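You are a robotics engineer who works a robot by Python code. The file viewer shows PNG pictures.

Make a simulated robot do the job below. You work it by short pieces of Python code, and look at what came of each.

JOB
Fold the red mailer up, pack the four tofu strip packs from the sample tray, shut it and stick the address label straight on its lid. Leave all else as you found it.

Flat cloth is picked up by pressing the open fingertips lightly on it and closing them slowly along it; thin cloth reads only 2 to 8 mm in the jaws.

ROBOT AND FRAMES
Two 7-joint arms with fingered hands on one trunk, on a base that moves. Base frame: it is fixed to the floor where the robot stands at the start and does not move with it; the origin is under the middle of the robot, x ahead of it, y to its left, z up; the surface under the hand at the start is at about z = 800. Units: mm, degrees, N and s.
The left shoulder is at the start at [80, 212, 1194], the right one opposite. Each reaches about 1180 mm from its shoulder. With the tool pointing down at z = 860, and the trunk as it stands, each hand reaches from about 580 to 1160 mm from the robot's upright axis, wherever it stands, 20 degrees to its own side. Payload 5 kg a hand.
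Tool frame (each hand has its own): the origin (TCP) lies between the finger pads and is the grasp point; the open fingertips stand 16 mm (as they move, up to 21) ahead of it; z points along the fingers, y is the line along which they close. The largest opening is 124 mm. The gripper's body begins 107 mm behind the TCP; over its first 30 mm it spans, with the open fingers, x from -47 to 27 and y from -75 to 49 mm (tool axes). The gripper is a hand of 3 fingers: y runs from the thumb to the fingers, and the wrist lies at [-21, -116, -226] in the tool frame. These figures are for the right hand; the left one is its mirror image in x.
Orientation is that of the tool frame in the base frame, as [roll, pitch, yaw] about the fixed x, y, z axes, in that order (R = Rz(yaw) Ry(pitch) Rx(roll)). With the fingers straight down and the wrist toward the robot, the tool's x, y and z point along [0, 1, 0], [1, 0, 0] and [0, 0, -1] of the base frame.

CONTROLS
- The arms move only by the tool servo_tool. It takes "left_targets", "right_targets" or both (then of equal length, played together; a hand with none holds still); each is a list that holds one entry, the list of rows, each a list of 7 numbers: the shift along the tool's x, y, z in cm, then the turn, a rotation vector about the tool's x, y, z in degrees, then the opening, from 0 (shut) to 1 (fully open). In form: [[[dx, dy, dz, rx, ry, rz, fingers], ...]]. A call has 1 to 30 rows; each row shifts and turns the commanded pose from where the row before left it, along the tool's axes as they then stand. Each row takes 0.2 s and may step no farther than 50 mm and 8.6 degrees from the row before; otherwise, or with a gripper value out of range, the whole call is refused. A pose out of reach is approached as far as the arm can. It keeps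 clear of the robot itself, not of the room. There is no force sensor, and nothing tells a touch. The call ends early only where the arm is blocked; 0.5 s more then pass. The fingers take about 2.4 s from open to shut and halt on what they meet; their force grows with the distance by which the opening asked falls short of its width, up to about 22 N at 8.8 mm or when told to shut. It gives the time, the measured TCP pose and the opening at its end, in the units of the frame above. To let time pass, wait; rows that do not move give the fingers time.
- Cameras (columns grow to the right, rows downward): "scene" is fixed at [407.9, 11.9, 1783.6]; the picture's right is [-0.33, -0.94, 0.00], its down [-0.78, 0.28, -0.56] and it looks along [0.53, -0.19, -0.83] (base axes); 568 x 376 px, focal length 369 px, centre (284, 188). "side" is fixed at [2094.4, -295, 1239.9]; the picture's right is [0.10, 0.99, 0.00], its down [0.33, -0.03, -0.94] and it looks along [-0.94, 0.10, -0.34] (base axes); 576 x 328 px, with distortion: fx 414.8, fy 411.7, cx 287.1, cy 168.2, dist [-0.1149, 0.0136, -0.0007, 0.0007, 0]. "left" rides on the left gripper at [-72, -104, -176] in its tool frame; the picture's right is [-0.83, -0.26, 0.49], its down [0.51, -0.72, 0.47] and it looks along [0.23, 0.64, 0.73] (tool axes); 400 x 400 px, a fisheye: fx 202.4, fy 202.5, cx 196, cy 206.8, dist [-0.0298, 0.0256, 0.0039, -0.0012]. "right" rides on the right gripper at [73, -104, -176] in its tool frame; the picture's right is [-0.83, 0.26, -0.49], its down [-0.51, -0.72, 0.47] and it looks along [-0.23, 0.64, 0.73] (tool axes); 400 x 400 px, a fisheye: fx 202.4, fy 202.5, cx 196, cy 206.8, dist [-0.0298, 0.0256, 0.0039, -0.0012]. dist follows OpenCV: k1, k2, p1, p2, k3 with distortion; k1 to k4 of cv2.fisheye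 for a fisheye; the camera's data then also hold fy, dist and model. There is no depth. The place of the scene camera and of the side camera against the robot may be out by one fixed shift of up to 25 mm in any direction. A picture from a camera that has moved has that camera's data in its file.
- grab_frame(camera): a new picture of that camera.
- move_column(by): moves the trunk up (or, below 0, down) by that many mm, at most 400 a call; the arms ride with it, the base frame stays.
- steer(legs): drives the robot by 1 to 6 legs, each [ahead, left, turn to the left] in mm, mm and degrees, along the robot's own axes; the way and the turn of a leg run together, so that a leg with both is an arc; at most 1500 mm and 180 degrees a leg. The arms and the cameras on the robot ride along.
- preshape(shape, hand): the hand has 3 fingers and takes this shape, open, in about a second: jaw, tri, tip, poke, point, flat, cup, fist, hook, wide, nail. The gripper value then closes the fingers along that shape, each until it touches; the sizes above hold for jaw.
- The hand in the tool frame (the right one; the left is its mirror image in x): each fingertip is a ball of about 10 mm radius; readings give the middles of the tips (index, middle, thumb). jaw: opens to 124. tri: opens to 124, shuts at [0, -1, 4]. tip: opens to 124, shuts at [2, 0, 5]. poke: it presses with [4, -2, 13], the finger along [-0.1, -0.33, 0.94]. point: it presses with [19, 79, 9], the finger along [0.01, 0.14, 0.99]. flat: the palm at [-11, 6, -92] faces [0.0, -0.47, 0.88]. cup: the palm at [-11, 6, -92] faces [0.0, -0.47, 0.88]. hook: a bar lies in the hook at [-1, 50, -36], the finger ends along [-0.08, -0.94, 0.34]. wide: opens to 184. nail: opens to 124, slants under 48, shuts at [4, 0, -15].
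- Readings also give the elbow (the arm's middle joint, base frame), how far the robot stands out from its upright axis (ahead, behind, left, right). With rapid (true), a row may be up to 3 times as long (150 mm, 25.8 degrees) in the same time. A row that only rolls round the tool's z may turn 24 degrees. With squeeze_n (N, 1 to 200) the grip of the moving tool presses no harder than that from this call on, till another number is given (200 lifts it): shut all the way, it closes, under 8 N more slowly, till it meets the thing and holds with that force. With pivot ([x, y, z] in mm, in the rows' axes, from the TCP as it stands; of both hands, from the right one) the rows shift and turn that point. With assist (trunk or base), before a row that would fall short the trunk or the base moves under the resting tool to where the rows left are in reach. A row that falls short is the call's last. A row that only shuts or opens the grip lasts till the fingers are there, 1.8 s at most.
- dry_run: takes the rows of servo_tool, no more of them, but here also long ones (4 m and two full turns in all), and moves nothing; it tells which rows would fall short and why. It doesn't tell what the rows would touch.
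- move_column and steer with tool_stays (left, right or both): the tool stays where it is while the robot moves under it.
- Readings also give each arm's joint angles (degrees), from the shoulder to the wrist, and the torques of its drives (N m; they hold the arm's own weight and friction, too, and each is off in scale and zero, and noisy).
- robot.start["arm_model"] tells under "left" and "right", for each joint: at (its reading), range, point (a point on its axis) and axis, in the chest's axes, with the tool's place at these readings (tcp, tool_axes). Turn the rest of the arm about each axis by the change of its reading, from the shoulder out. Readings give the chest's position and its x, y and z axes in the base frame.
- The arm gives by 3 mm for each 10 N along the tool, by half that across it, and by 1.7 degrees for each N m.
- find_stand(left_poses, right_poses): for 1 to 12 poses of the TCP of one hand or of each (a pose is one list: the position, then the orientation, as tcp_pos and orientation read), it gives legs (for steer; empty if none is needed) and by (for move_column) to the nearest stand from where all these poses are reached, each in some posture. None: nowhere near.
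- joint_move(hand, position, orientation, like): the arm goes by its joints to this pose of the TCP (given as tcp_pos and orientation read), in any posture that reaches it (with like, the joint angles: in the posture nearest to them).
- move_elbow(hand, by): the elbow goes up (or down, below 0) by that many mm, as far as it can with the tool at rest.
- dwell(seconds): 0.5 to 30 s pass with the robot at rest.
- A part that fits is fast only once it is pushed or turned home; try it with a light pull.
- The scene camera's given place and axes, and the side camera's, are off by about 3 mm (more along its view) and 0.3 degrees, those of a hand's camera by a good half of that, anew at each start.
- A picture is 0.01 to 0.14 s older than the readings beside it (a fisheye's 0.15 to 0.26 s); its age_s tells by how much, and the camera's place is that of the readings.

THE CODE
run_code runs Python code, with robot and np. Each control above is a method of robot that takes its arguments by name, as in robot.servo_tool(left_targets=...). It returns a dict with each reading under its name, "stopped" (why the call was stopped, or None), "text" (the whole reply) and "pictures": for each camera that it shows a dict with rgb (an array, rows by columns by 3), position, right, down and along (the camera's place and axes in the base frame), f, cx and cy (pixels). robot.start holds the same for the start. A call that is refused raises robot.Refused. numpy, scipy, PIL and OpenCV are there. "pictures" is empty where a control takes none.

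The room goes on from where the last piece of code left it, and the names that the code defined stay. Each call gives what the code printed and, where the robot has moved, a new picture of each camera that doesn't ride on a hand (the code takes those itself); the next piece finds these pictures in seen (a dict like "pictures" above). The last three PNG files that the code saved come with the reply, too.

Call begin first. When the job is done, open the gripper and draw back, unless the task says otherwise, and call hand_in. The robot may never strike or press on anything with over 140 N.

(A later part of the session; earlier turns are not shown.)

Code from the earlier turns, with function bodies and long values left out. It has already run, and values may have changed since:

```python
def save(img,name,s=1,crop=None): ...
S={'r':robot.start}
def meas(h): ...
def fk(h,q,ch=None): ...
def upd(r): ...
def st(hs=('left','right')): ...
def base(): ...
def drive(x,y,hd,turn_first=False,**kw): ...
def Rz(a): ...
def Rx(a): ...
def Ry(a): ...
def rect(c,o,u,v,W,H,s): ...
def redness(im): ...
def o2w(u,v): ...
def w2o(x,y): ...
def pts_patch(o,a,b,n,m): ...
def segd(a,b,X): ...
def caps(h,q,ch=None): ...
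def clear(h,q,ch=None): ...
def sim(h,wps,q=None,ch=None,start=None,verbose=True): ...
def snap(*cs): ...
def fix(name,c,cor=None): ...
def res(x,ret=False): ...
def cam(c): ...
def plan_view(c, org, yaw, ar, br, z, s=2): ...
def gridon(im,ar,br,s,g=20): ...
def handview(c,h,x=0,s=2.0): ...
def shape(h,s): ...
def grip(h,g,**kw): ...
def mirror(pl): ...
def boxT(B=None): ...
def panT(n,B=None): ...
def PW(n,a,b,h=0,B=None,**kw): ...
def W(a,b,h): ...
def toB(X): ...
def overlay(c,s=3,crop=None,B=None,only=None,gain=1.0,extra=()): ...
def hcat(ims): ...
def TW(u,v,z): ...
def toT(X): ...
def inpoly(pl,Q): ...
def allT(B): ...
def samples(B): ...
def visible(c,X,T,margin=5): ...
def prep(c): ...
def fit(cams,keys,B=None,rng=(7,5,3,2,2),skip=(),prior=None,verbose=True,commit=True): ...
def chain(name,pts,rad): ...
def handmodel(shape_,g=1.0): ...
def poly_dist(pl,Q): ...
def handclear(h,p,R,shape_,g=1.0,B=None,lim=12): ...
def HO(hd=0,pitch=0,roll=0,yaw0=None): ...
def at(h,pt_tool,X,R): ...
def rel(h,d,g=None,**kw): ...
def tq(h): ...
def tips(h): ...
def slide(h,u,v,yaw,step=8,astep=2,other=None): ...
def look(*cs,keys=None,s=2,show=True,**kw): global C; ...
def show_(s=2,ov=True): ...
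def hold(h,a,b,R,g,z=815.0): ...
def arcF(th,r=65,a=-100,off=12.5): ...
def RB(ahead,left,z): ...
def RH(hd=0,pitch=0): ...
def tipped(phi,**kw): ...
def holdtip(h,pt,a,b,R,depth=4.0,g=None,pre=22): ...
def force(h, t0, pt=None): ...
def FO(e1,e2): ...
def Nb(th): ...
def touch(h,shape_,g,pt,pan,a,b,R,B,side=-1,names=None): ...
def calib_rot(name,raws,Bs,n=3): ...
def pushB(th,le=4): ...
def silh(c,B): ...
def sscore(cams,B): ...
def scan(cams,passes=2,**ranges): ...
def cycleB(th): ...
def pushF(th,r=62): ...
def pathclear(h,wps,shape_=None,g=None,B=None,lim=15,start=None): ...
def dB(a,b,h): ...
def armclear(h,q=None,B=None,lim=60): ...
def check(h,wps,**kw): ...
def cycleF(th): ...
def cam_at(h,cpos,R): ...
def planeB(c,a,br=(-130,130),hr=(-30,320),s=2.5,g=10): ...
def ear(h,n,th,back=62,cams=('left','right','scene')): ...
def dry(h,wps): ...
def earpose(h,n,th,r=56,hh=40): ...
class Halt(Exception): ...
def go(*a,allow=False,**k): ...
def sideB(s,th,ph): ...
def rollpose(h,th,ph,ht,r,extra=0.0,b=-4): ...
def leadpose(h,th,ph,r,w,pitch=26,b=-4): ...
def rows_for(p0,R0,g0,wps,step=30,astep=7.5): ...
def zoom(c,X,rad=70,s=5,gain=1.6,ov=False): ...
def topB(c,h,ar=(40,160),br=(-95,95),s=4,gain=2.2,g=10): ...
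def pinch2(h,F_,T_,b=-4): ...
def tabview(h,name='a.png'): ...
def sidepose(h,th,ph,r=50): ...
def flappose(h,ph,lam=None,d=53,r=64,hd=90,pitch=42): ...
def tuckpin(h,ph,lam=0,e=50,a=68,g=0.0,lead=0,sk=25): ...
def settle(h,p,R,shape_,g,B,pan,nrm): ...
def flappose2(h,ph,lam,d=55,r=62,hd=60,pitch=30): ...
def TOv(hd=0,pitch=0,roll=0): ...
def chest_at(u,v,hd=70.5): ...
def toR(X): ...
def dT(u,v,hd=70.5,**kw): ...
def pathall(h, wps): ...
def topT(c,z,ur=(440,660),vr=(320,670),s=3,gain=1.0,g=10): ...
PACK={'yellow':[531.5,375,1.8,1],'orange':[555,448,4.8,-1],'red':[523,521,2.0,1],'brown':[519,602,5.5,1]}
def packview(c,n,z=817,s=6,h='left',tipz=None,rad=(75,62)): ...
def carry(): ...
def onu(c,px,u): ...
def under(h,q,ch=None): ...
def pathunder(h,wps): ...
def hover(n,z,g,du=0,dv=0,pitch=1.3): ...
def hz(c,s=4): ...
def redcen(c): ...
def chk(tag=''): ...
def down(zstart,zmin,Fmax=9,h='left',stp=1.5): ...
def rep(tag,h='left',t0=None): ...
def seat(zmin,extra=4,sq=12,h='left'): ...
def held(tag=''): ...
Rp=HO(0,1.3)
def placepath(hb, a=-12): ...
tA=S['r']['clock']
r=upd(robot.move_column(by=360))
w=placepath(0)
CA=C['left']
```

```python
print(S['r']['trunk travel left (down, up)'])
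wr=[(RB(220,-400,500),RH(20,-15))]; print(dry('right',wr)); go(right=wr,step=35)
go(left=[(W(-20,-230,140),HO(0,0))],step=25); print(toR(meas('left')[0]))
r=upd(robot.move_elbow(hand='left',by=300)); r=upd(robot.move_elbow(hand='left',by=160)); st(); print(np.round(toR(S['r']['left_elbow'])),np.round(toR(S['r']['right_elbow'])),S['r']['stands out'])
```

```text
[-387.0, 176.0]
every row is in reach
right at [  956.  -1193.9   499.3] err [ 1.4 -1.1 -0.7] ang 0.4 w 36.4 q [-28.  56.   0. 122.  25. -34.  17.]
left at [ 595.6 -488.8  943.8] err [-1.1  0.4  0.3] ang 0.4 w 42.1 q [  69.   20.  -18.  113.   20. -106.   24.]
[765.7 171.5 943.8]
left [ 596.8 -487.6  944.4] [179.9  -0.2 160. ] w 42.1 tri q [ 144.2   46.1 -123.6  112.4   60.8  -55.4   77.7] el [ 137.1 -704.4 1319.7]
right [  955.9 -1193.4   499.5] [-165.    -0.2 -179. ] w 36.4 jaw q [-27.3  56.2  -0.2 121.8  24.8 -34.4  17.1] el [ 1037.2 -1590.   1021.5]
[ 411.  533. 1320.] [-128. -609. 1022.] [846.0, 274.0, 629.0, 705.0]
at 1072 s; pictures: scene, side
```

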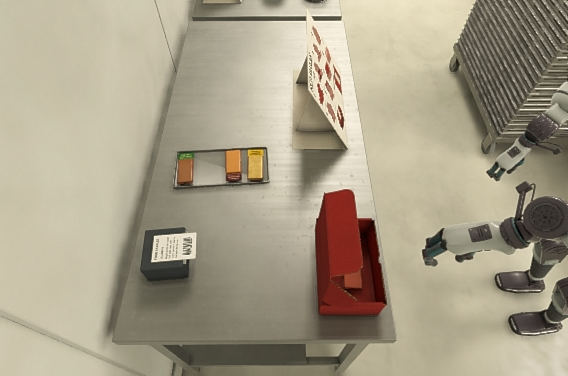

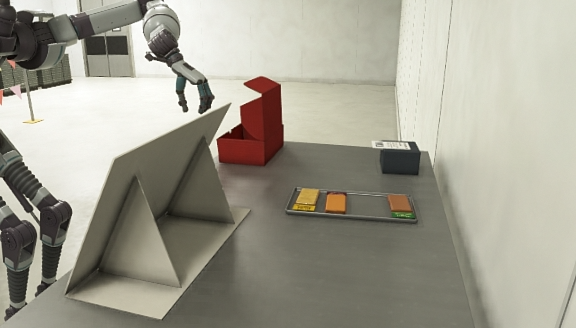

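```python
r=upd(robot.move_elbow(hand='right',by=-80)); print(np.round(toR(S['r']['right_elbow'])),S['r']['stands out'])
def totray(pv,pu):
    go(left=[(RB(640,160,950),RH(0,0))],step=30,quiet=True); dT(610,-640)
    w=[(TW(455,340,960),TOv(0))]; pathall('left',w); go(left=w,step=35,quiet=True)
    if pv-985>-560: dT(620,-540)
    dT(pu+160,pv-985)
totray(600,520); st()
PACK['brown']=[522,605,5.5,1]
w=[hover('brown',900,60/124,du=-25),hover('brown',850,60/124,du=-25)]; pathall('left',w); go(left=w,step=15)
look('left','side',show=False); save(packview(C['left'],'brown',rad=(85,70)),'a.png'); print(toT(C['left']['position']))
```

```text
[-217. -497.  942.] [846.0, 305.0, 630.0, 582.0]
base [ 609. -646.] 70.8 []
left arm-box [('tuck', (106, 'fore2'))] room {'card': (91, 'cam'), 'wall': (315, 'fing'), 'disp': (303, 'hand'), 'table': (216, 'hand')} hand-box {} | every row is in reach
base [ 620. -542.] 70.8 []
base [ 679. -379.] 70.7 []
left [1182.2   66.1  959.8] [179.8  -0.1 160.5] w 42.1 tri q [ 133.5   28.7 -114.4   71.6   77.6  -50.1   52. ] el [ 774.8 -295.9 1275.8]
right [1447.3 -836.8  499.9] [-165.    -0.2 -179. ] w 36.4 jaw q [-24.5  35.6  11.3 122.1  37.  -46.2 -12.3] el [ 1392.2 -1277.1   939.7]
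left arm-box [('tuck', (96, 'upper')), ('lid', (100, 'fore'))] room {'card': (198, 'fore2'), 'wall': (51, 'fing'), 'disp': (179, 'hand'), 'table': (114, 'hand')} hand-box {'TABLE': (34.6, 'midT', 1)} | every row is in reach
left at [1154.2   74.7  849.7] err [ 0.4  0.2 -0.3] ang 0.2 w 57.8 q [ 126.   29. -117.   71.   66.  -45.   64.]
[ 579.5  502.4 1023.6]
at 1088 s; pictures: scene, side, a.png
```

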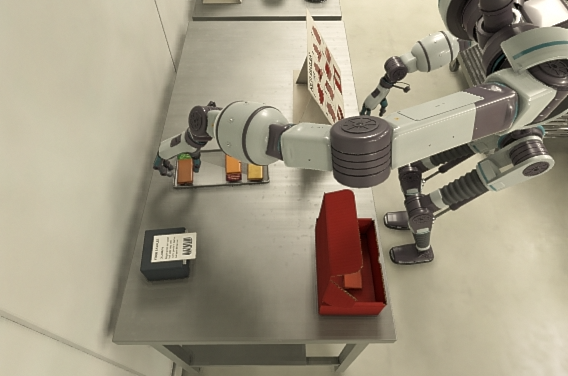

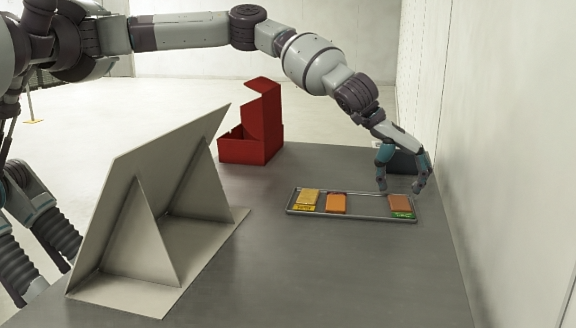

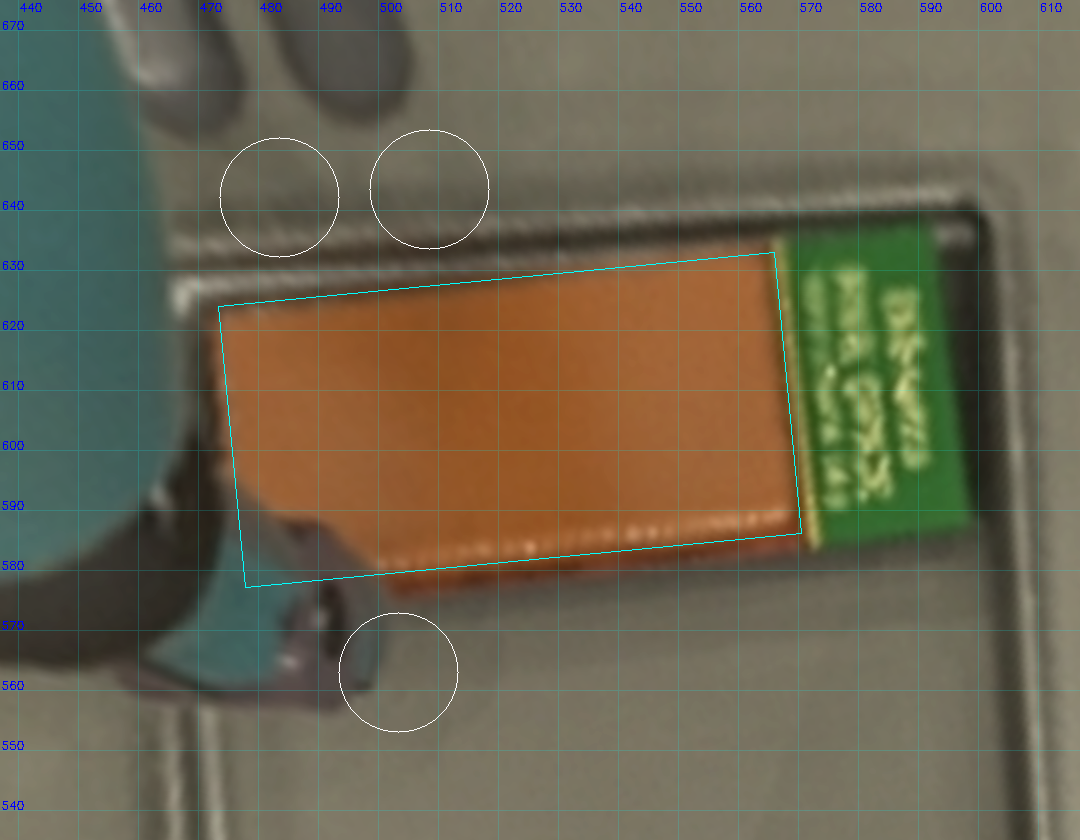

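```python
PACK['brown']=[521.5,605.3,6,1]
grip('left',62/124); Rn=TOv(4.5,1.3); fm=np.array(S['r']['left_fingertips'])[:2].mean(0); print(fm)
def fpos(v,z,u0=519.5,v0=641): return (TW(u0-(v-v0)*np.tan(np.radians(4)),v,z)-Rn@fm,Rn)
go(left=[fpos(641,838)],step=8); go(left=[fpos(641,826.5)],step=4); rep('at rim'); print([np.round(toT(t),1) for t in tips('left')])
go(left=[fpos(635,825.5),fpos(628,822),fpos(620,818.5),fpos(612,818)],step=2.5)
go(left=[fpos(616,822),fpos(616,845)],step=8)
look('left','side',show=False); PACK['brown']=[523,578.5,4.5,1]; save(packview(C['left'],'brown',rad=(85,70)),'a.png')
```

```text
[-0.3 40.1  5. ]
left at [1175.2   64.   841.6] err [ 0.1 -0.9 -0.4] ang 0.4 w 59.8 q [ 125.   28. -116.   71.   65.  -46.   66.]
left at [1175.6   64.8  830.7] err [ 0.5 -0.1  0.2] ang 0.2 w 59.8 q [ 124.   28. -116.   71.   64.  -45.   66.]
at rim cmd 830.5 meas 830.7 F None tips [826.9 826.4 825.9] w 59.8
[array([532.5, 642.3, 826.9]), array([507.9, 640. , 826.4]), array([526.2, 560.4, 825.9])]
left at [1167.7   38.4  827.1] err [0.4 1.5 5.1] ang 0.5 w 61.5 q [ 124.   30. -117.   77.   60.  -46.   71.]
left at [1166.3   38.8  843.4] err [-2.1 -1.9 -5.6] ang 0.7 w 61.3 q [ 125.   30. -116.   77.   62.  -48.   69.]
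at 1096 s; pictures: scene, side, a.png
```

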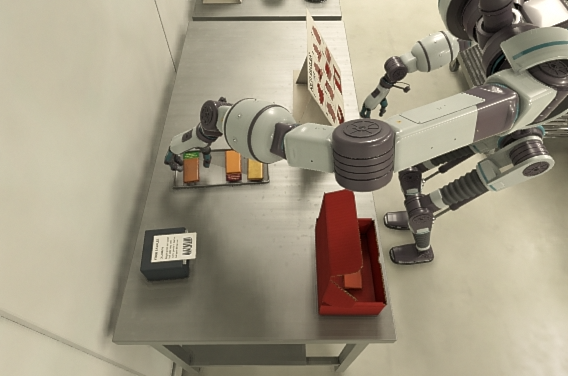

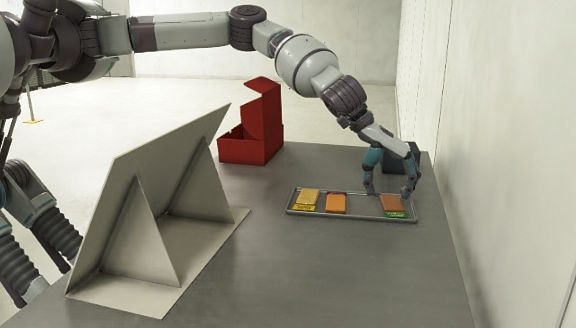

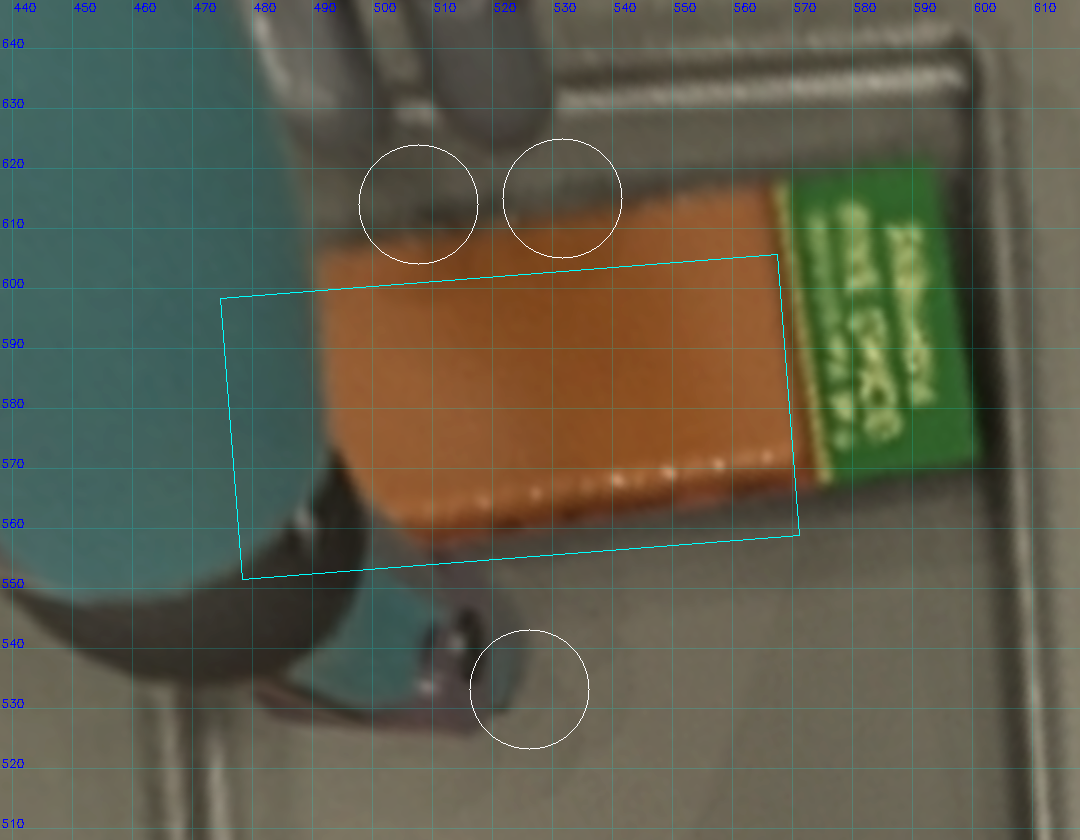

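```python
go(left=[fpos(624.5,838)],step=8); go(left=[fpos(624.5,817.5)],step=4); rep('behind')
go(left=[fpos(590,817)],step=4); go(left=[fpos(594,822),fpos(594,845)],step=8)
look('left',show=False); PACK['brown']=[524,557,4.5,1]; A=packview(C['left'],'brown',rad=(85,62),s=4.5)
PACK['orange']=[557,451.5,4.8,-1]
go(left=[(TW(535,520,880),TOv(4.8,1.3))],step=20); dT(700,-480)
w=[hover('orange',880,56/124),hover('orange',842,56/124)]; pathall('left',w); go(left=w,step=15)
look('left',show=False); save(hcat([A,packview(C['left'],'orange',rad=(85,62),s=4.5)]),'a.png'); save(topT(C['left'],817,(440,660),(380,660),3.2),'b.png')
```

```text
left at [1171.8   49.2  843.7] err [1.2 0.2 1.7] ang 0.3 w 61.4 q [ 125.   30. -116.   75.   63.  -47.   67.]
left at [1170.1   48.6  820.8] err [-0.5 -0.4 -0.7] ang 0.6 w 61.4 q [ 123.   29. -116.   74.   61.  -46.   68.]
behind cmd 821.5 meas 820.8 F None tips [817.3 816.5 816. ] w 61.4
left at [1160.6   16.2  822.4] err [-0.8  0.6  1.4] ang 0.4 w 62.1 q [ 124.   32. -116.   81.   57.  -49.   74.]
left at [1162.9   19.2  849.4] err [ 0.4 -0.3  0.4] ang 0.4 w 62.6 q [ 125.   32. -115.   82.   59.  -50.   72.]
left at [1159.9  -15.1  878.3] err [-0.1  0.4 -1.7] ang 0.5 w 62.6 q [ 128.   35. -114.   89.   58.  -54.   75.]
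base [ 704. -478.] 70.9 []
left arm-box [('tuck', (59, 'fore2')), ('lid', (74, 'fore2'))] room {'card': (79, 'wrist'), 'wall': (204, 'fing'), 'disp': (259, 'hand'), 'table': (106, 'hand')} hand-box {'TABLE': (26.6, 'midT', 1)} | every row is in reach
left at [1156.4  -87.1  841.9] err [ 0.5 -0.2 -0.1] ang 0.2 w 55.9 q [ 123.   33. -112.   82.   57.  -52.   72.]
at 1107 s; pictures: scene, side, a.png, b.png
```

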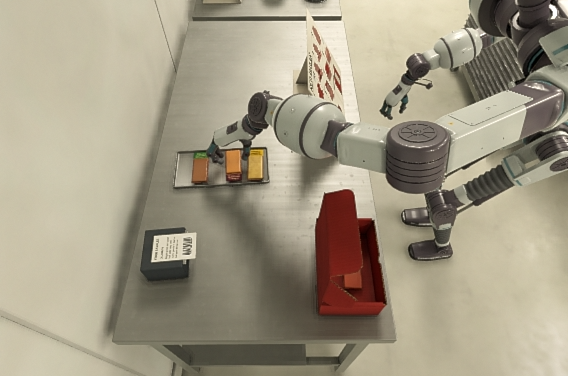

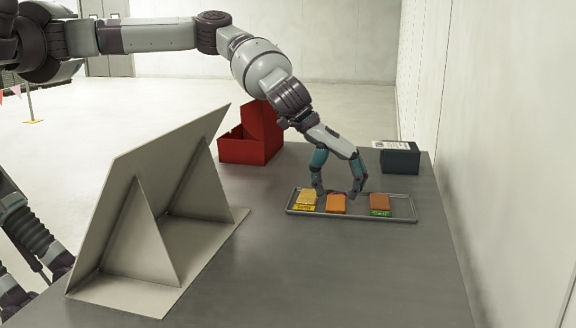

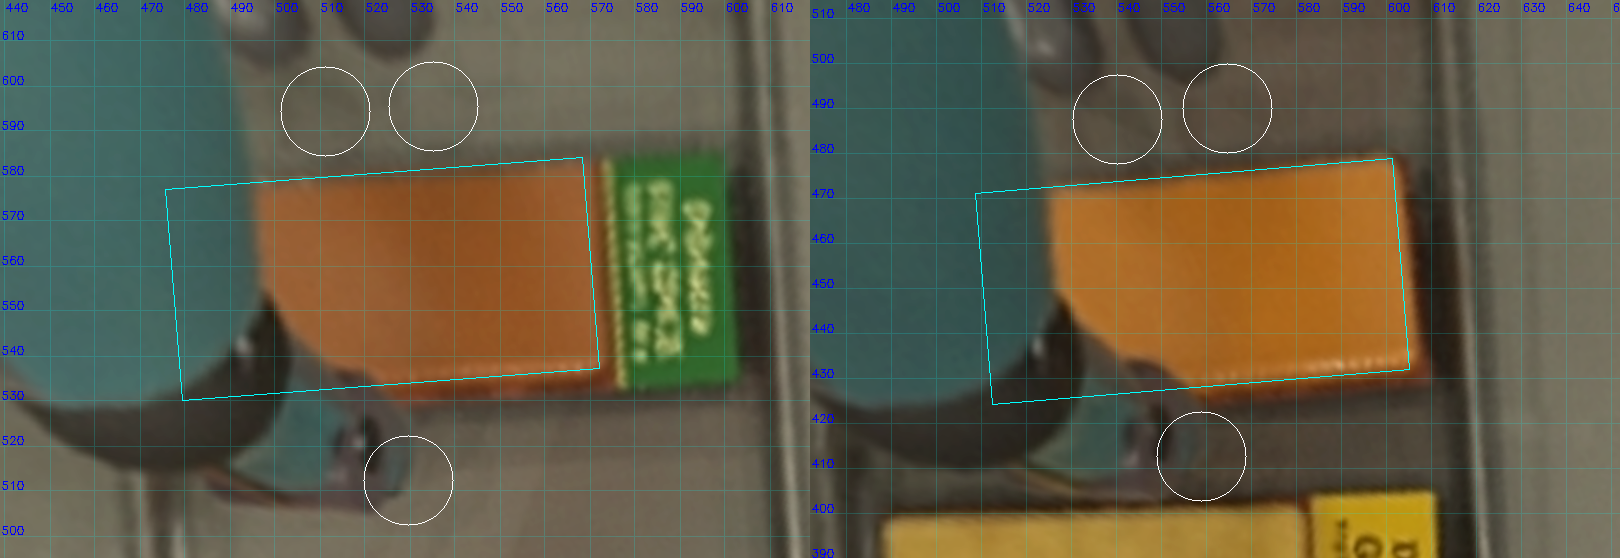

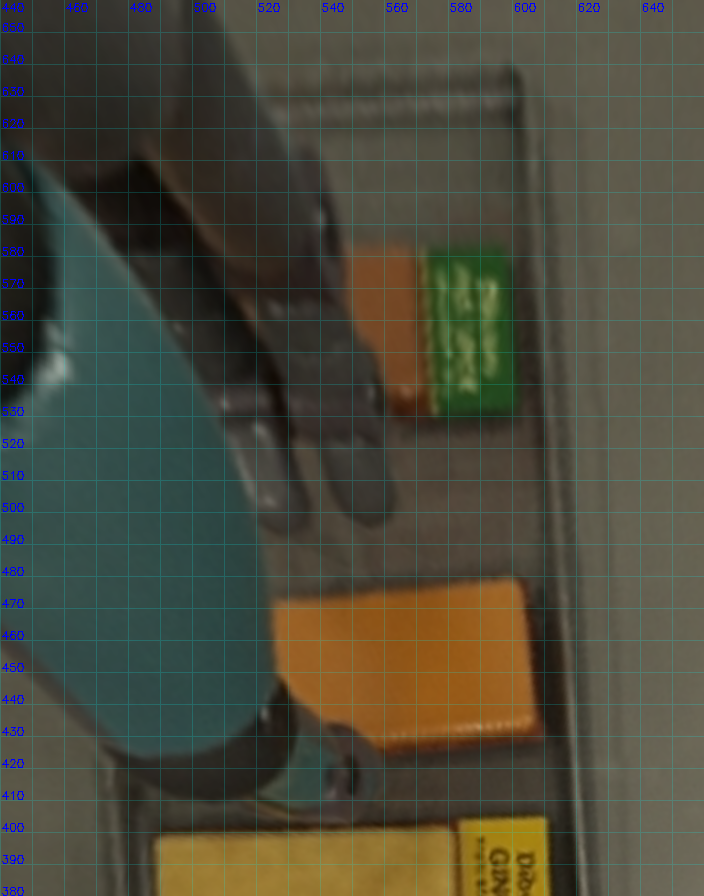

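```python
PACK['orange']=[558.5,452.3,4.8,-1]; PACK['brown']=[525,557,4.2,1]
go(left=[hover('orange',836,53.5/124,dv=1)],step=6); go(left=[hover('orange',824,53.5/124,dv=1)],step=4); t0=seat(812,extra=2,sq=10)
rel('left',(0,0,14),step=4); t1=S['r']['clock']; held('lift')
u,v,a,sg=PACK['brown']; PACK['orange']=[u,v,a,-1]
p=toT(meas('left')[0]); w=[(TW(p[0],p[1],839),None),hover('orange',839,0.)]
pathall('left',[hover('orange',839,0.)])
go(left=w,step=14); held('over'); go(left=[hover('orange',834,0.)],step=3); held('on'); print(grip('left',54/124,squeeze_n=200))
look('left','side',show=False); save(packview(C['left'],'orange',z=830.5,rad=(85,62),s=5),'a.png'); save(zoom(C['side'],meas('left')[0],40,10,1.3),'b.png')
```

```text
left at [1157.5  -87.1  836.9] err [-0.3 -1.4  0.9] ang 0.1 w 53.9 q [ 123.   32. -112.   81.   57.  -51.   72.]
left at [1157.   -84.4  823.9] err [-0.8  1.3 -0.1] ang 0.3 w 53.9 q [ 122.   32. -112.   80.   56.  -51.   72.]
floor cmd 814.0 meas 820.7 F [  1.6   1.4 -10.2] tips [816.5 817.2 817.5] w 54.1
closed cmd 814.0 meas 820.3 F [ 0.9  3.6 -8.9] tips [816.1 816.6 817.2] w 45.3
pressed cmd 812.0 meas 820.3 F [  1.8   4.3 -12.4] tips [816.  816.5 816.8] w 45.3
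squeezed cmd 812.0 meas 820.2 F [  1.3   4.3 -11.7] tips [815.1 816.7 817.3] w 44.8
lift t+0 w 44.6
left arm-box [('tuck', (50, 'fore2')), ('lid', (62, 'fore2'))] room {'card': (104, 'fore2'), 'wall': (98, 'fing'), 'disp': (198, 'hand'), 'table': (95, 'hand')} hand-box {'TABLE': (11.3, 'indexT', 0)} | every row is in reach
left at [1160.9   24.9  838.9] err [-0.1  1.7 -0.1] ang 0.3 w 44.6 q [ 120.   24. -108.   56.   70.  -46.   51.]
over t+3 w 44.6
left at [1160.4   22.4  833.3] err [-0.6 -0.8 -0.7] ang 0.5 w 44.9 q [ 120.   24. -108.   56.   70.  -46.   50.]
on t+4 w 44.9
52.3
at 1122 s; pictures: scene, side, a.png, b.png
```

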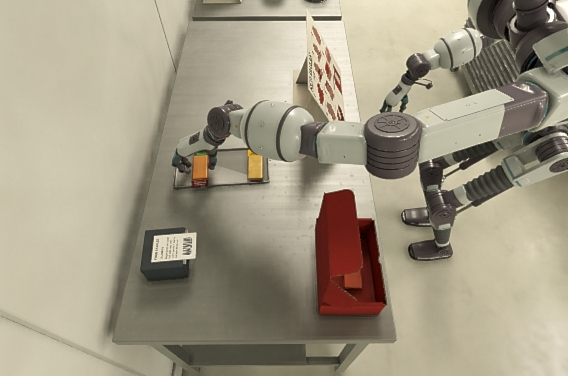

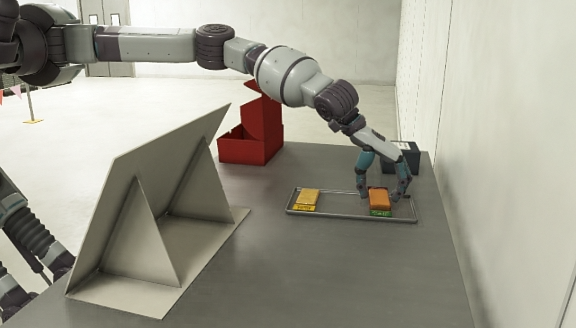

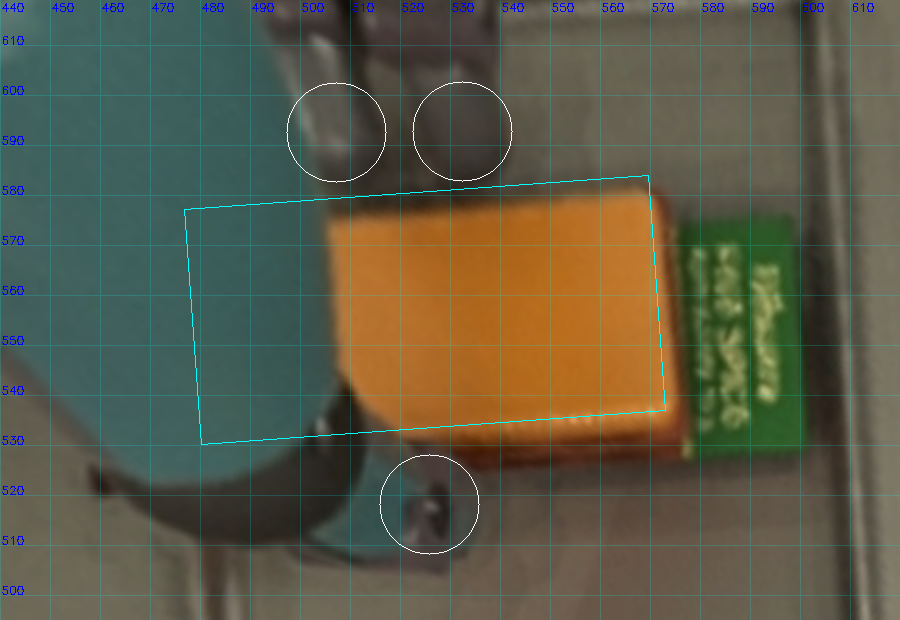

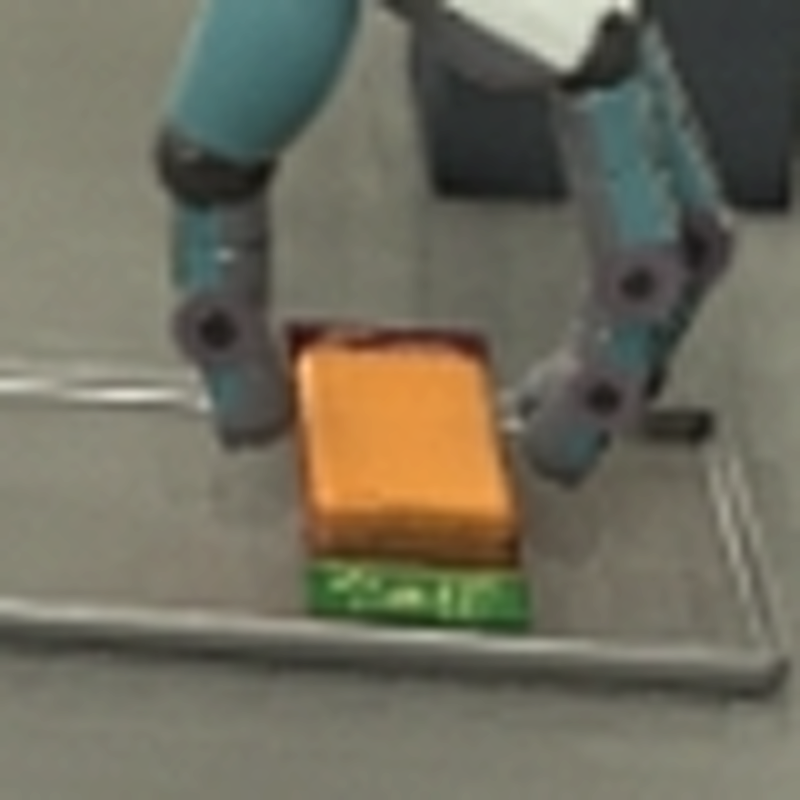

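```python
go(left=[hover('orange',827.8,54/124,dv=-1)],step=2); rep('deep'); print(grip('left',0,squeeze_n=11)); upd(robot.dwell(seconds=0.5)); rep('closed')
rel('left',(0,0,18),step=4); t1=S['r']['clock']; held('lift')
look('left','side',show=False); G=[C['left']]; save(hcat([hz(C['left'],5),zoom(C['side'],meas('left')[0],35,9,1.3)]),'a.png')
```

```text
left at [1161.1   23.8  826.8] err [ 0.4  1.6 -1. ] ang 0.3 w 52.9 q [ 119.   24. -109.   56.   70.  -44.   52.]
deep cmd 827.8 meas 826.8 F None tips [823.1 822.4 821.9] w 52.9
44.9
closed cmd 827.8 meas 827.1 F None tips [823.1 823.  823.2] w 44.1
lift t+0 w 44.0
at 1127 s; pictures: scene, side, a.png
```

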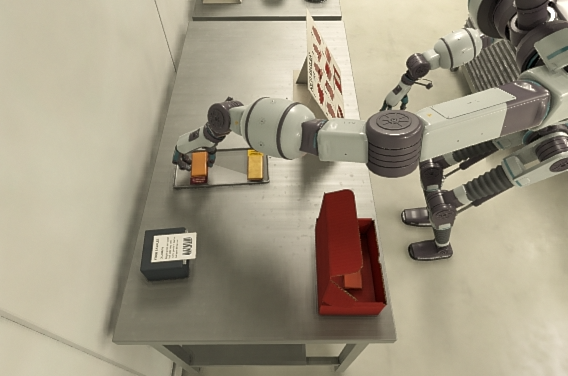

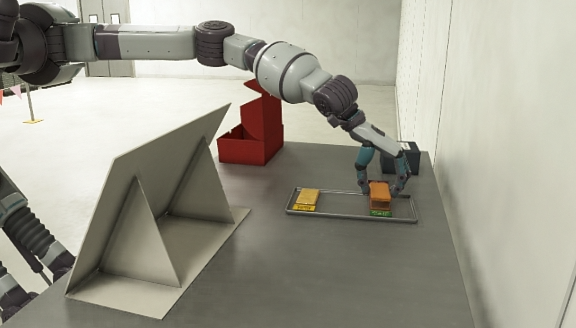

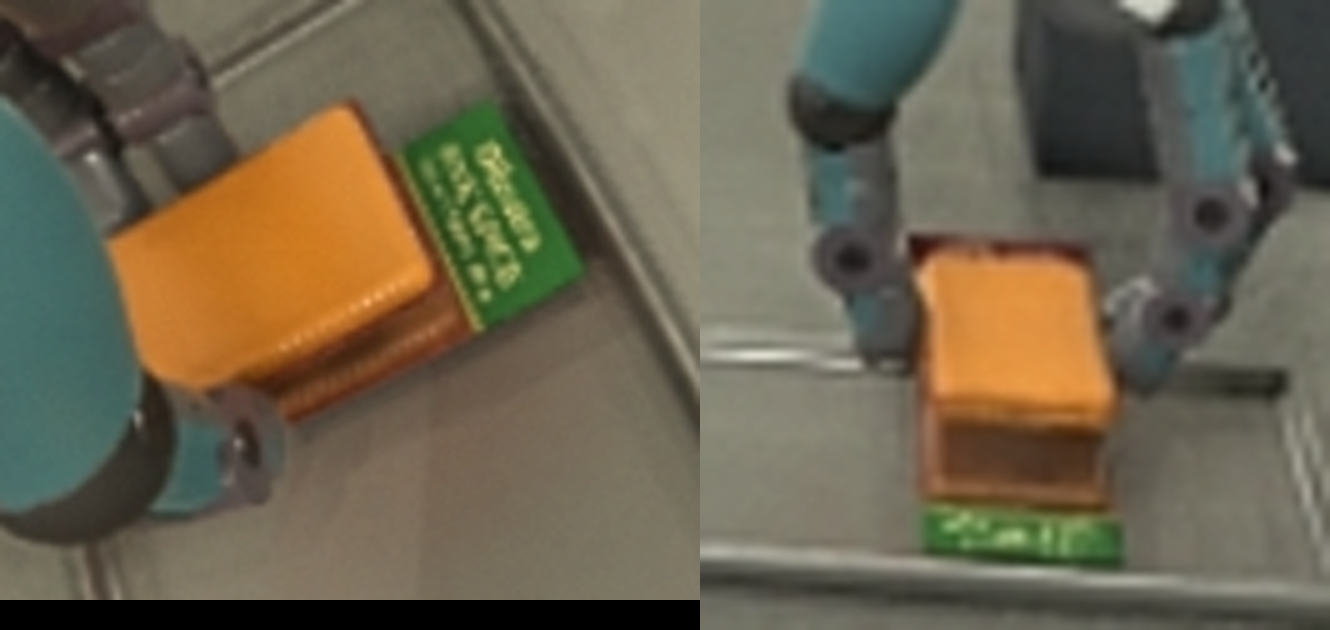

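```python
for b_ in (-21,-18,-15): print(b_,handclear('left',W(-9,b_,24),Rp,'tri',52/124))
def carry():
    p=toT(meas('left')[0]); b=toT([*base()[:2],0]); go(left=[(TW(p[0],p[1],870),None),(TW(b[0]-175,min(p[1],b[1]+985),935),TOv(0,1.3))],step=14,quiet=True); held('up')
    if b[1]>-500: dT(635,-545)
    dT(630,-625); held('back')
    go(left=[(TW(455,25,935),TOv(0,1.3))],step=22,quiet=True); held('in')
    dT(348,-625); held('left')
print(pathclear('left',[(TW(173,25,935),Rp)],'tri',0.36,lim=60,start=(TW(455,25,935),Rp)))
carry()
look('left','scene','side',keys=['x','y','yaw','lid'],show=False); save(hcat([hz(G[0],5),hz(C['left'],5)]),'a.png'); save(overlay(C['left'],2),'b.png'); print(toB(meas('left')[0]))
```

```text
-21 {'base': (9.8, 'midT'), 'F': (-4.7, 'thumb')}
-18 {'base': (9.8, 'midT'), 'F': (-1.9, 'thumb')}
-15 {'base': (9.8, 'midT'), 'F': (1.1, 'thumb'), 'B': (11.0, 'mid')}
{'dR': (21.5, 'mid', 0), 'eFR': (43.3, 'indexT', 0), 'sR': (39.3, 'midT', 0), 'pR': (37.2, 'midT', 0), 'iR': (39.2, 'midT', 0), 'F': (45.7, 'midT', 0), 'tuck': (40.9, 'palm', 0)}
up t+3 w 43.9
base [ 631. -542.] 70.5 []
base [ 631. -626.] 70.4 []
back t+6 w 43.9
in t+10 w 44.3
base [ 344. -624.] 70.6 []
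left t+13 w 43.7
fit x=692.0(0.2) y=-279.4(0.2) yaw=-19.7(0.1) lid=4.7(0.1) n 1528 med 0.50 | T [182.  115.  803.5]
[-11.6 -90.3 131.7]
at 1140 s; pictures: scene, side, a.png, b.png
```

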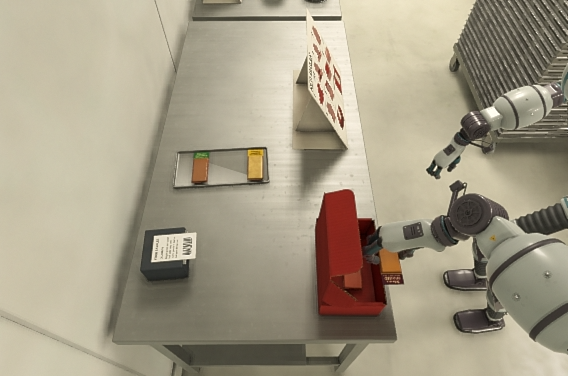

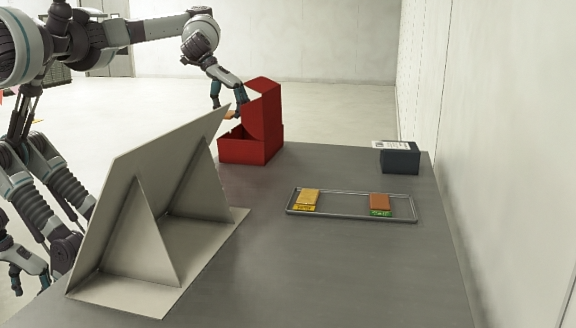

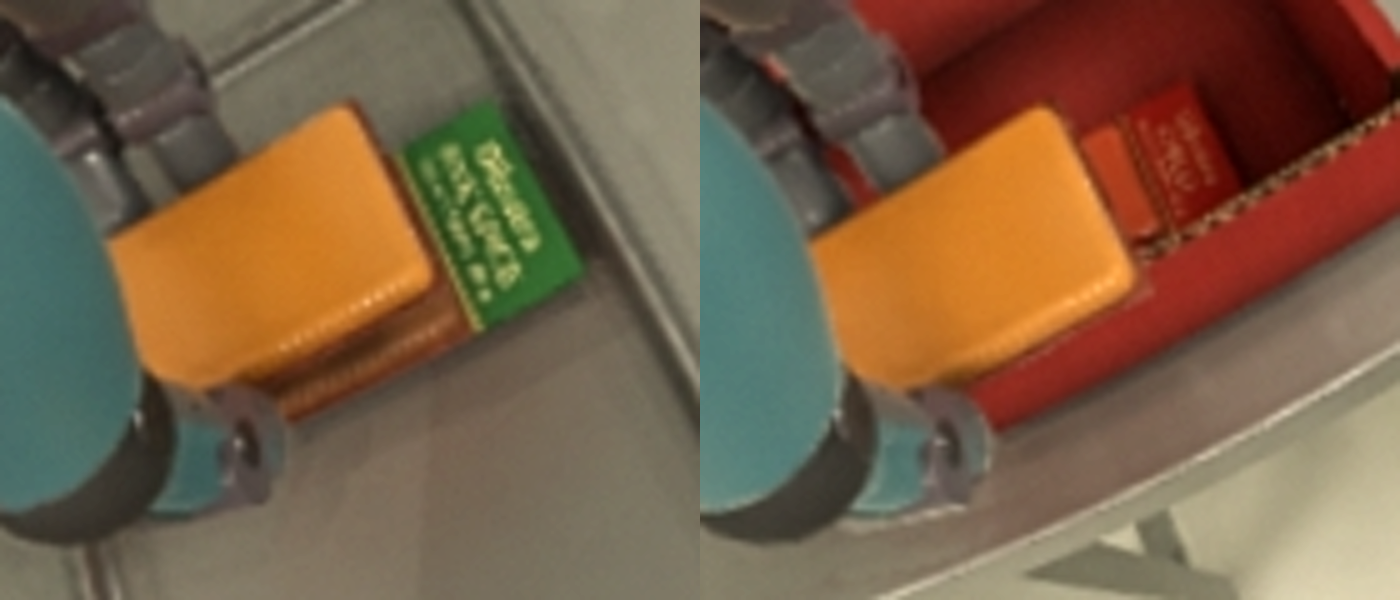

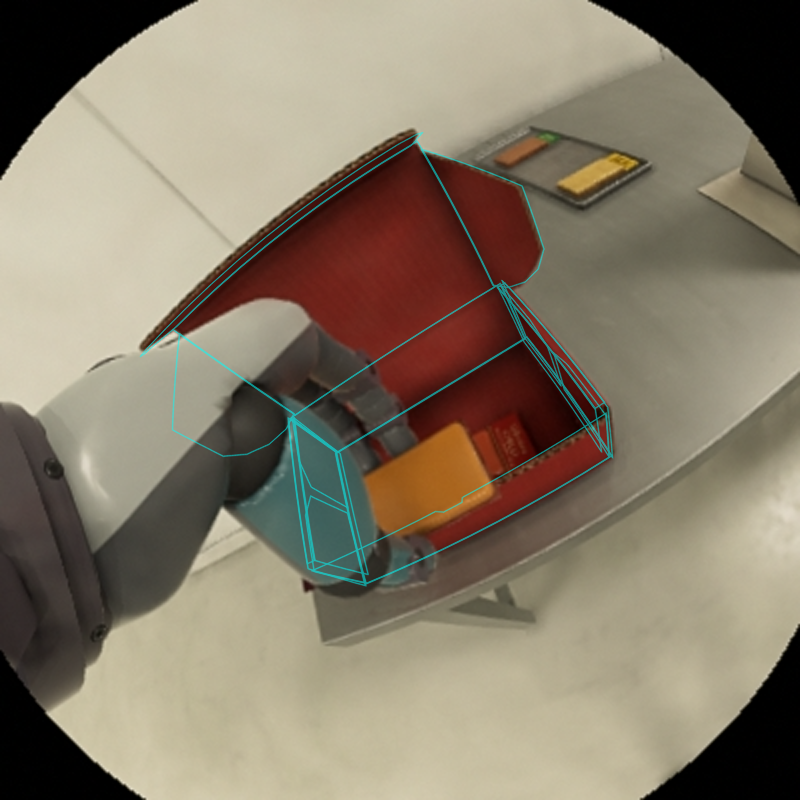

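```python
Rq=HO(0,-3)
w=[(W(-9,-22,108),Rp),(W(-9,-18,70),Rq),(W(-9,-17.5,25.5),Rq)]; print(pathclear('left',w,'tri',50/124))
go(left=w[:2],step=15); held(); go(left=w[2:],step=7); held(); print(toB(meas('left')[0]))
print(grip('left',50/124,squeeze_n=200)); look('left',show=False); CA=C['left']
go(left=[(W(-9,-18,60),Rq),(W(-9,-22,108),HO(0,0)),(W(-50,-90,130),HO(0,0))],step=14)
look('left','scene','side',keys=['x','y','yaw','lid'],show=False)
save(hcat([overlay(CA,2,only=[]),overlay(C['left'],2,only=[])]),'a.png'); save(topB(C['left'],27,(-120,120),(-90,90),4,1.3),'b.png')
```

```text
{'lid': (8.9, 'mid', 1), 'tuck': (13.5, 'palm', 0), 'F': (3.6, 'thumb', 2), 'B': (10.5, 'mid', 2), 'base': (8.7, 'midT', 2), 'TABLE': (10.9, 'midT', 2)}
left at [ 678.5 -294.   873.8] err [ 1.1 -0.7  0.3] ang 0.2 w 43.7 q [ 129.   51. -113.  116.   53.  -62.   78.]
 t+16 w 43.7
left at [ 677.2 -293.5  829.4] err [-0.4 -0.7  0.4] ang 0.4 w 43.7 q [ 125.   50. -113.  115.   48.  -60.   80.]
 t+19 w 43.7
[ -9.1 -18.3  25.9]
49.4
left at [ 613.9 -345.4  930.7] err [-0.6  1.8 -2.8] ang 0.2 w 48.9 q [ 137.   62. -112.  130.   54.  -67.   77.]
fit x=693.5(0.2) y=-279.1(0.3) yaw=-19.6(0.1) lid=4.3(0.2) n 1618 med 0.52 | T [183.3 115.8 803.5]
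at 1150 s; pictures: scene, side, a.png, b.png
```

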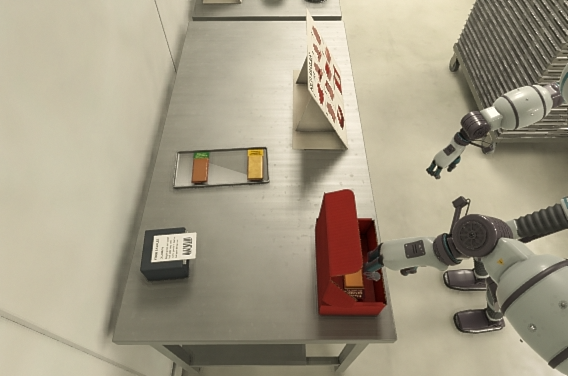

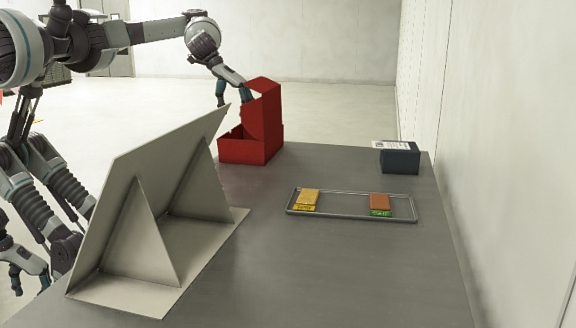

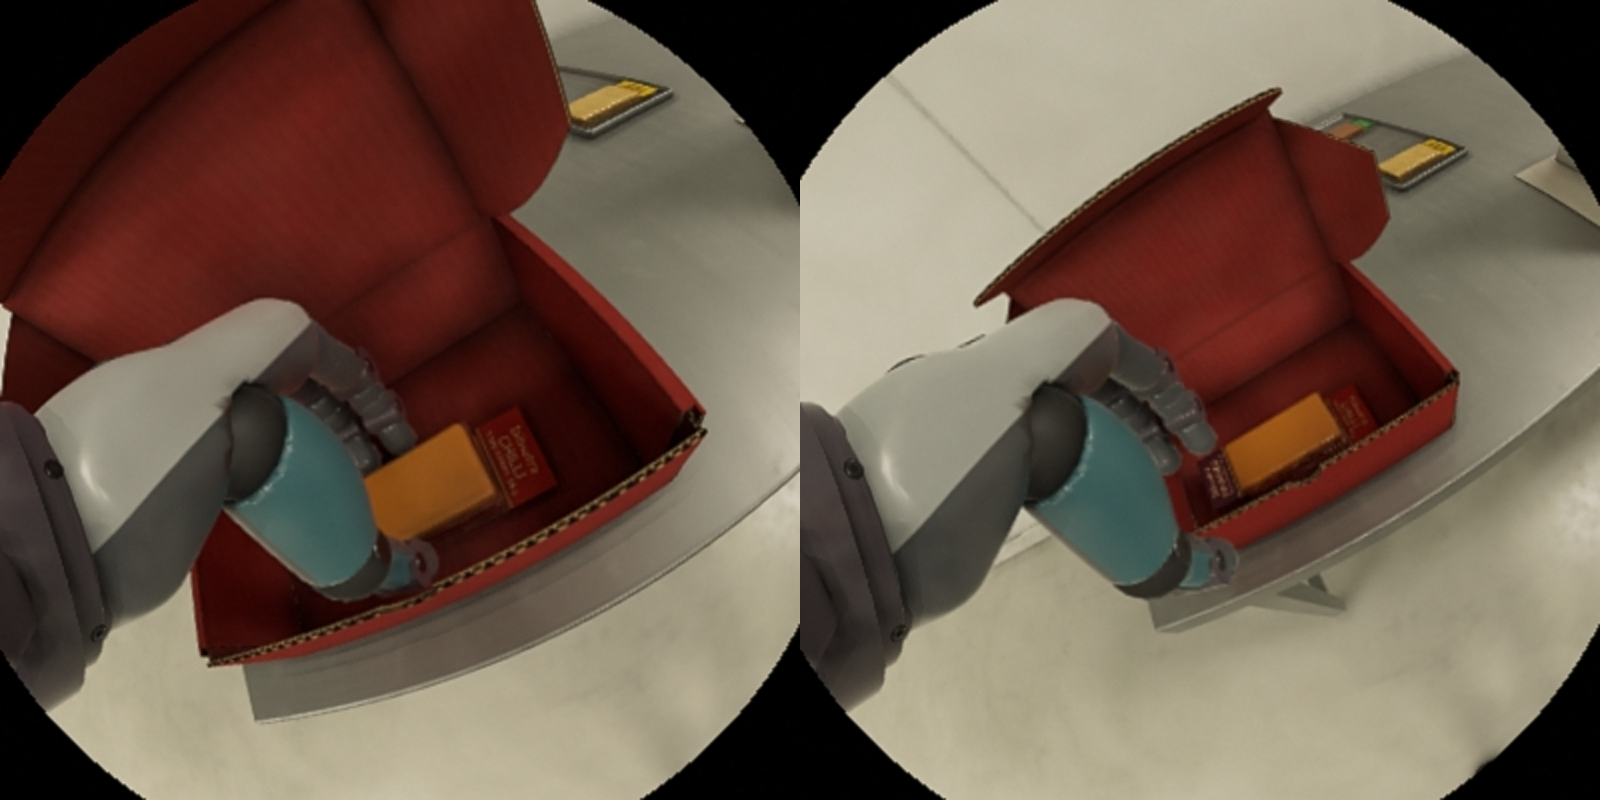

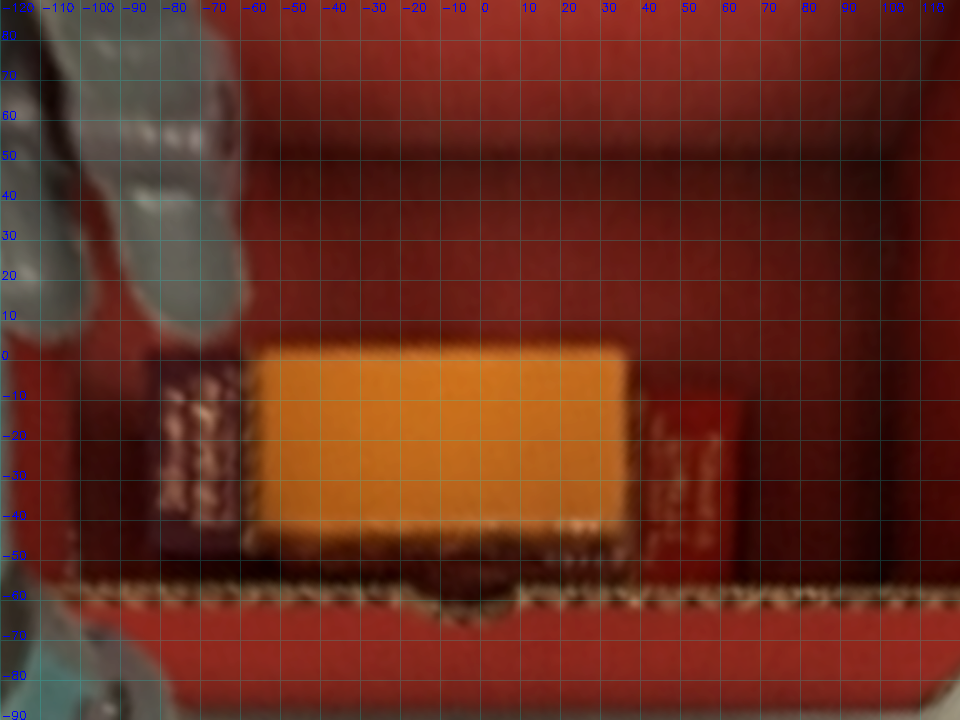

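```python
def totray(ru,rv):
    go(left=[(RB(640,165,950),RH(0,0))],step=30,quiet=True); dT(615,-635)
    w=[(TW(455,345,960),TOv(0))]; pathall('left',w); go(left=w,step=35,quiet=True)
    dT(625,max(rv,-560) if rv<-540 else -540); dT(ru,rv)
totray(700,-555)
PACK['yellow']=[534.5,378,1.8,1]
w=[(TW(520,400,880),TOv(2,1.3)),hover('yellow',848,60/124,du=-8,dv=4)]; pathall('left',w); go(left=w,step=15)
look('left','side',show=False); save(packview(C['left'],'yellow',rad=(85,70)),'a.png'); print(toT(C['left']['position']))
```

```text
base [ 617. -633.] 70.7 []
left arm-box [('tuck', (94, 'fore2')), ('lid', (119, 'fore2'))] room {'card': (91, 'cam'), 'wall': (309, 'fing'), 'disp': (299, 'hand'), 'table': (214, 'hand')} hand-box {} | every row is in reach
base [ 621. -552.] 70.6 []
base [ 702. -558.] 70.5 []
left arm-box [('tuck', (43, 'fore2')), ('lid', (71, 'fore2'))] room {'card': (35, 'cam'), 'wall': (245, 'fing'), 'disp': (268, 'hand'), 'table': (112, 'hand')} hand-box {'TABLE': (32.6, 'midT', 1)} | every row is in reach
left at [1107.4 -144.   849.3] err [-0.2 -0.4  1.3] ang 0.1 w 58.8 q [ 124.   36. -110.   82.   60.  -50.   64.]
[ 600.9  276.7 1022.6]
at 1163 s; pictures: scene, side, a.png
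```

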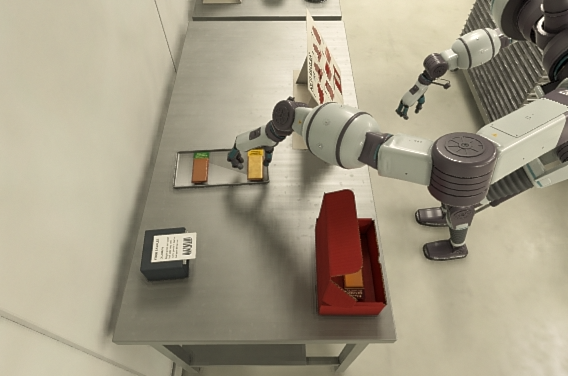

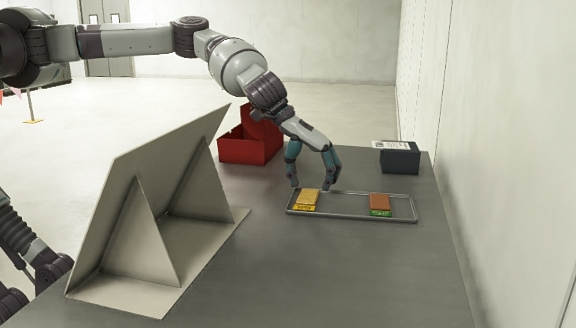

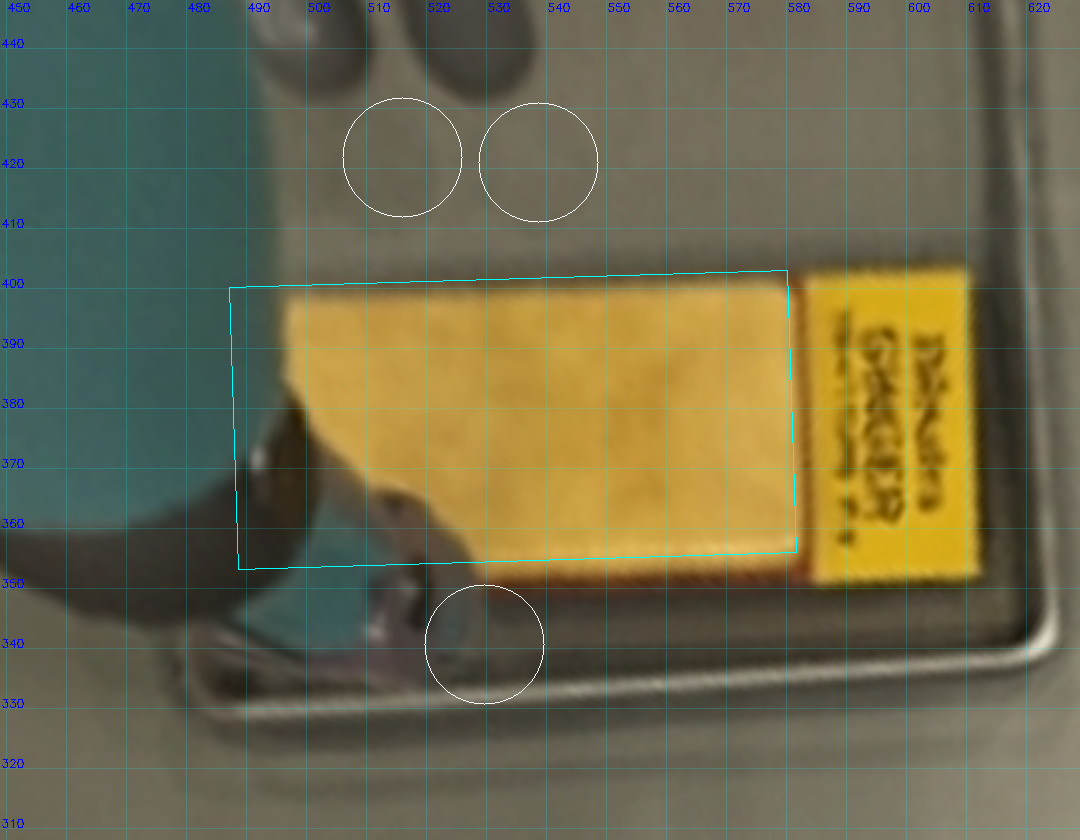

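```python
r=upd(robot.move_elbow(hand='left',by=55)); print(np.round(S['r']['left_joint angles']),armclear('left',lim=120))
tm=np.array([0,-40.5,4.0]); Rn=TOv(2.5,1.3)
def tpos(v,z,u0=538): return (TW(u0-(v-341)*np.tan(np.radians(3.5)),v,z)-Rn@tm,Rn)
go(left=[tpos(341.5,838)],step=8); go(left=[tpos(341.5,826)],step=4); print([np.round(toT(t),1) for t in tips('left')])
go(left=[tpos(346,824),tpos(352,820),tpos(360,818.5),tpos(368,818.5)],step=2.5)
PACK['yellow']=[534,401,2.5,1]
go(left=[tpos(363,822),hover('yellow',842,56/124)],step=8)
look('left','side',show=False); save(packview(C['left'],'yellow',rad=(85,75)),'a.png'); print(armclear('left',lim=120))
```

```text
[ 131.   32. -124.   81.   65.  -42.   69.] {'tuck': (72, 'fore2'), 'lid': (91, 'fore2'), 'dR': (93, 'fore2')}
left at [1116.2 -144.7  842.7] err [ 1.2  1.5 -0.2] ang 0.4 w 58.7 q [ 131.   31. -123.   80.   64.  -44.   71.]
left at [1113.9 -147.2  831.5] err [-1.1 -1.   0.6] ang 0.1 w 58.7 q [ 130.   31. -123.   80.   63.  -43.   72.]
[array([545.6, 420. , 827.4]), array([523. , 420.6, 827.1]), array([537.5, 339.6, 826.9])]
left at [1121.6 -120.5  822.5] err [-0.7  0.1 -0.9] ang 0.2 w 59.4 q [ 128.   28. -123.   74.   66.  -41.   67.]
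left at [1120.7 -129.3  843.1] err [-0.5 -1.3  1.1] ang 0.4 w 55.6 q [ 129.   29. -122.   76.   65.  -43.   68.]
{'tuck': (75, 'fore2'), 'lid': (93, 'fore2'), 'dR': (96, 'fore2')}
at 1171 s; pictures: scene, side, a.png
```

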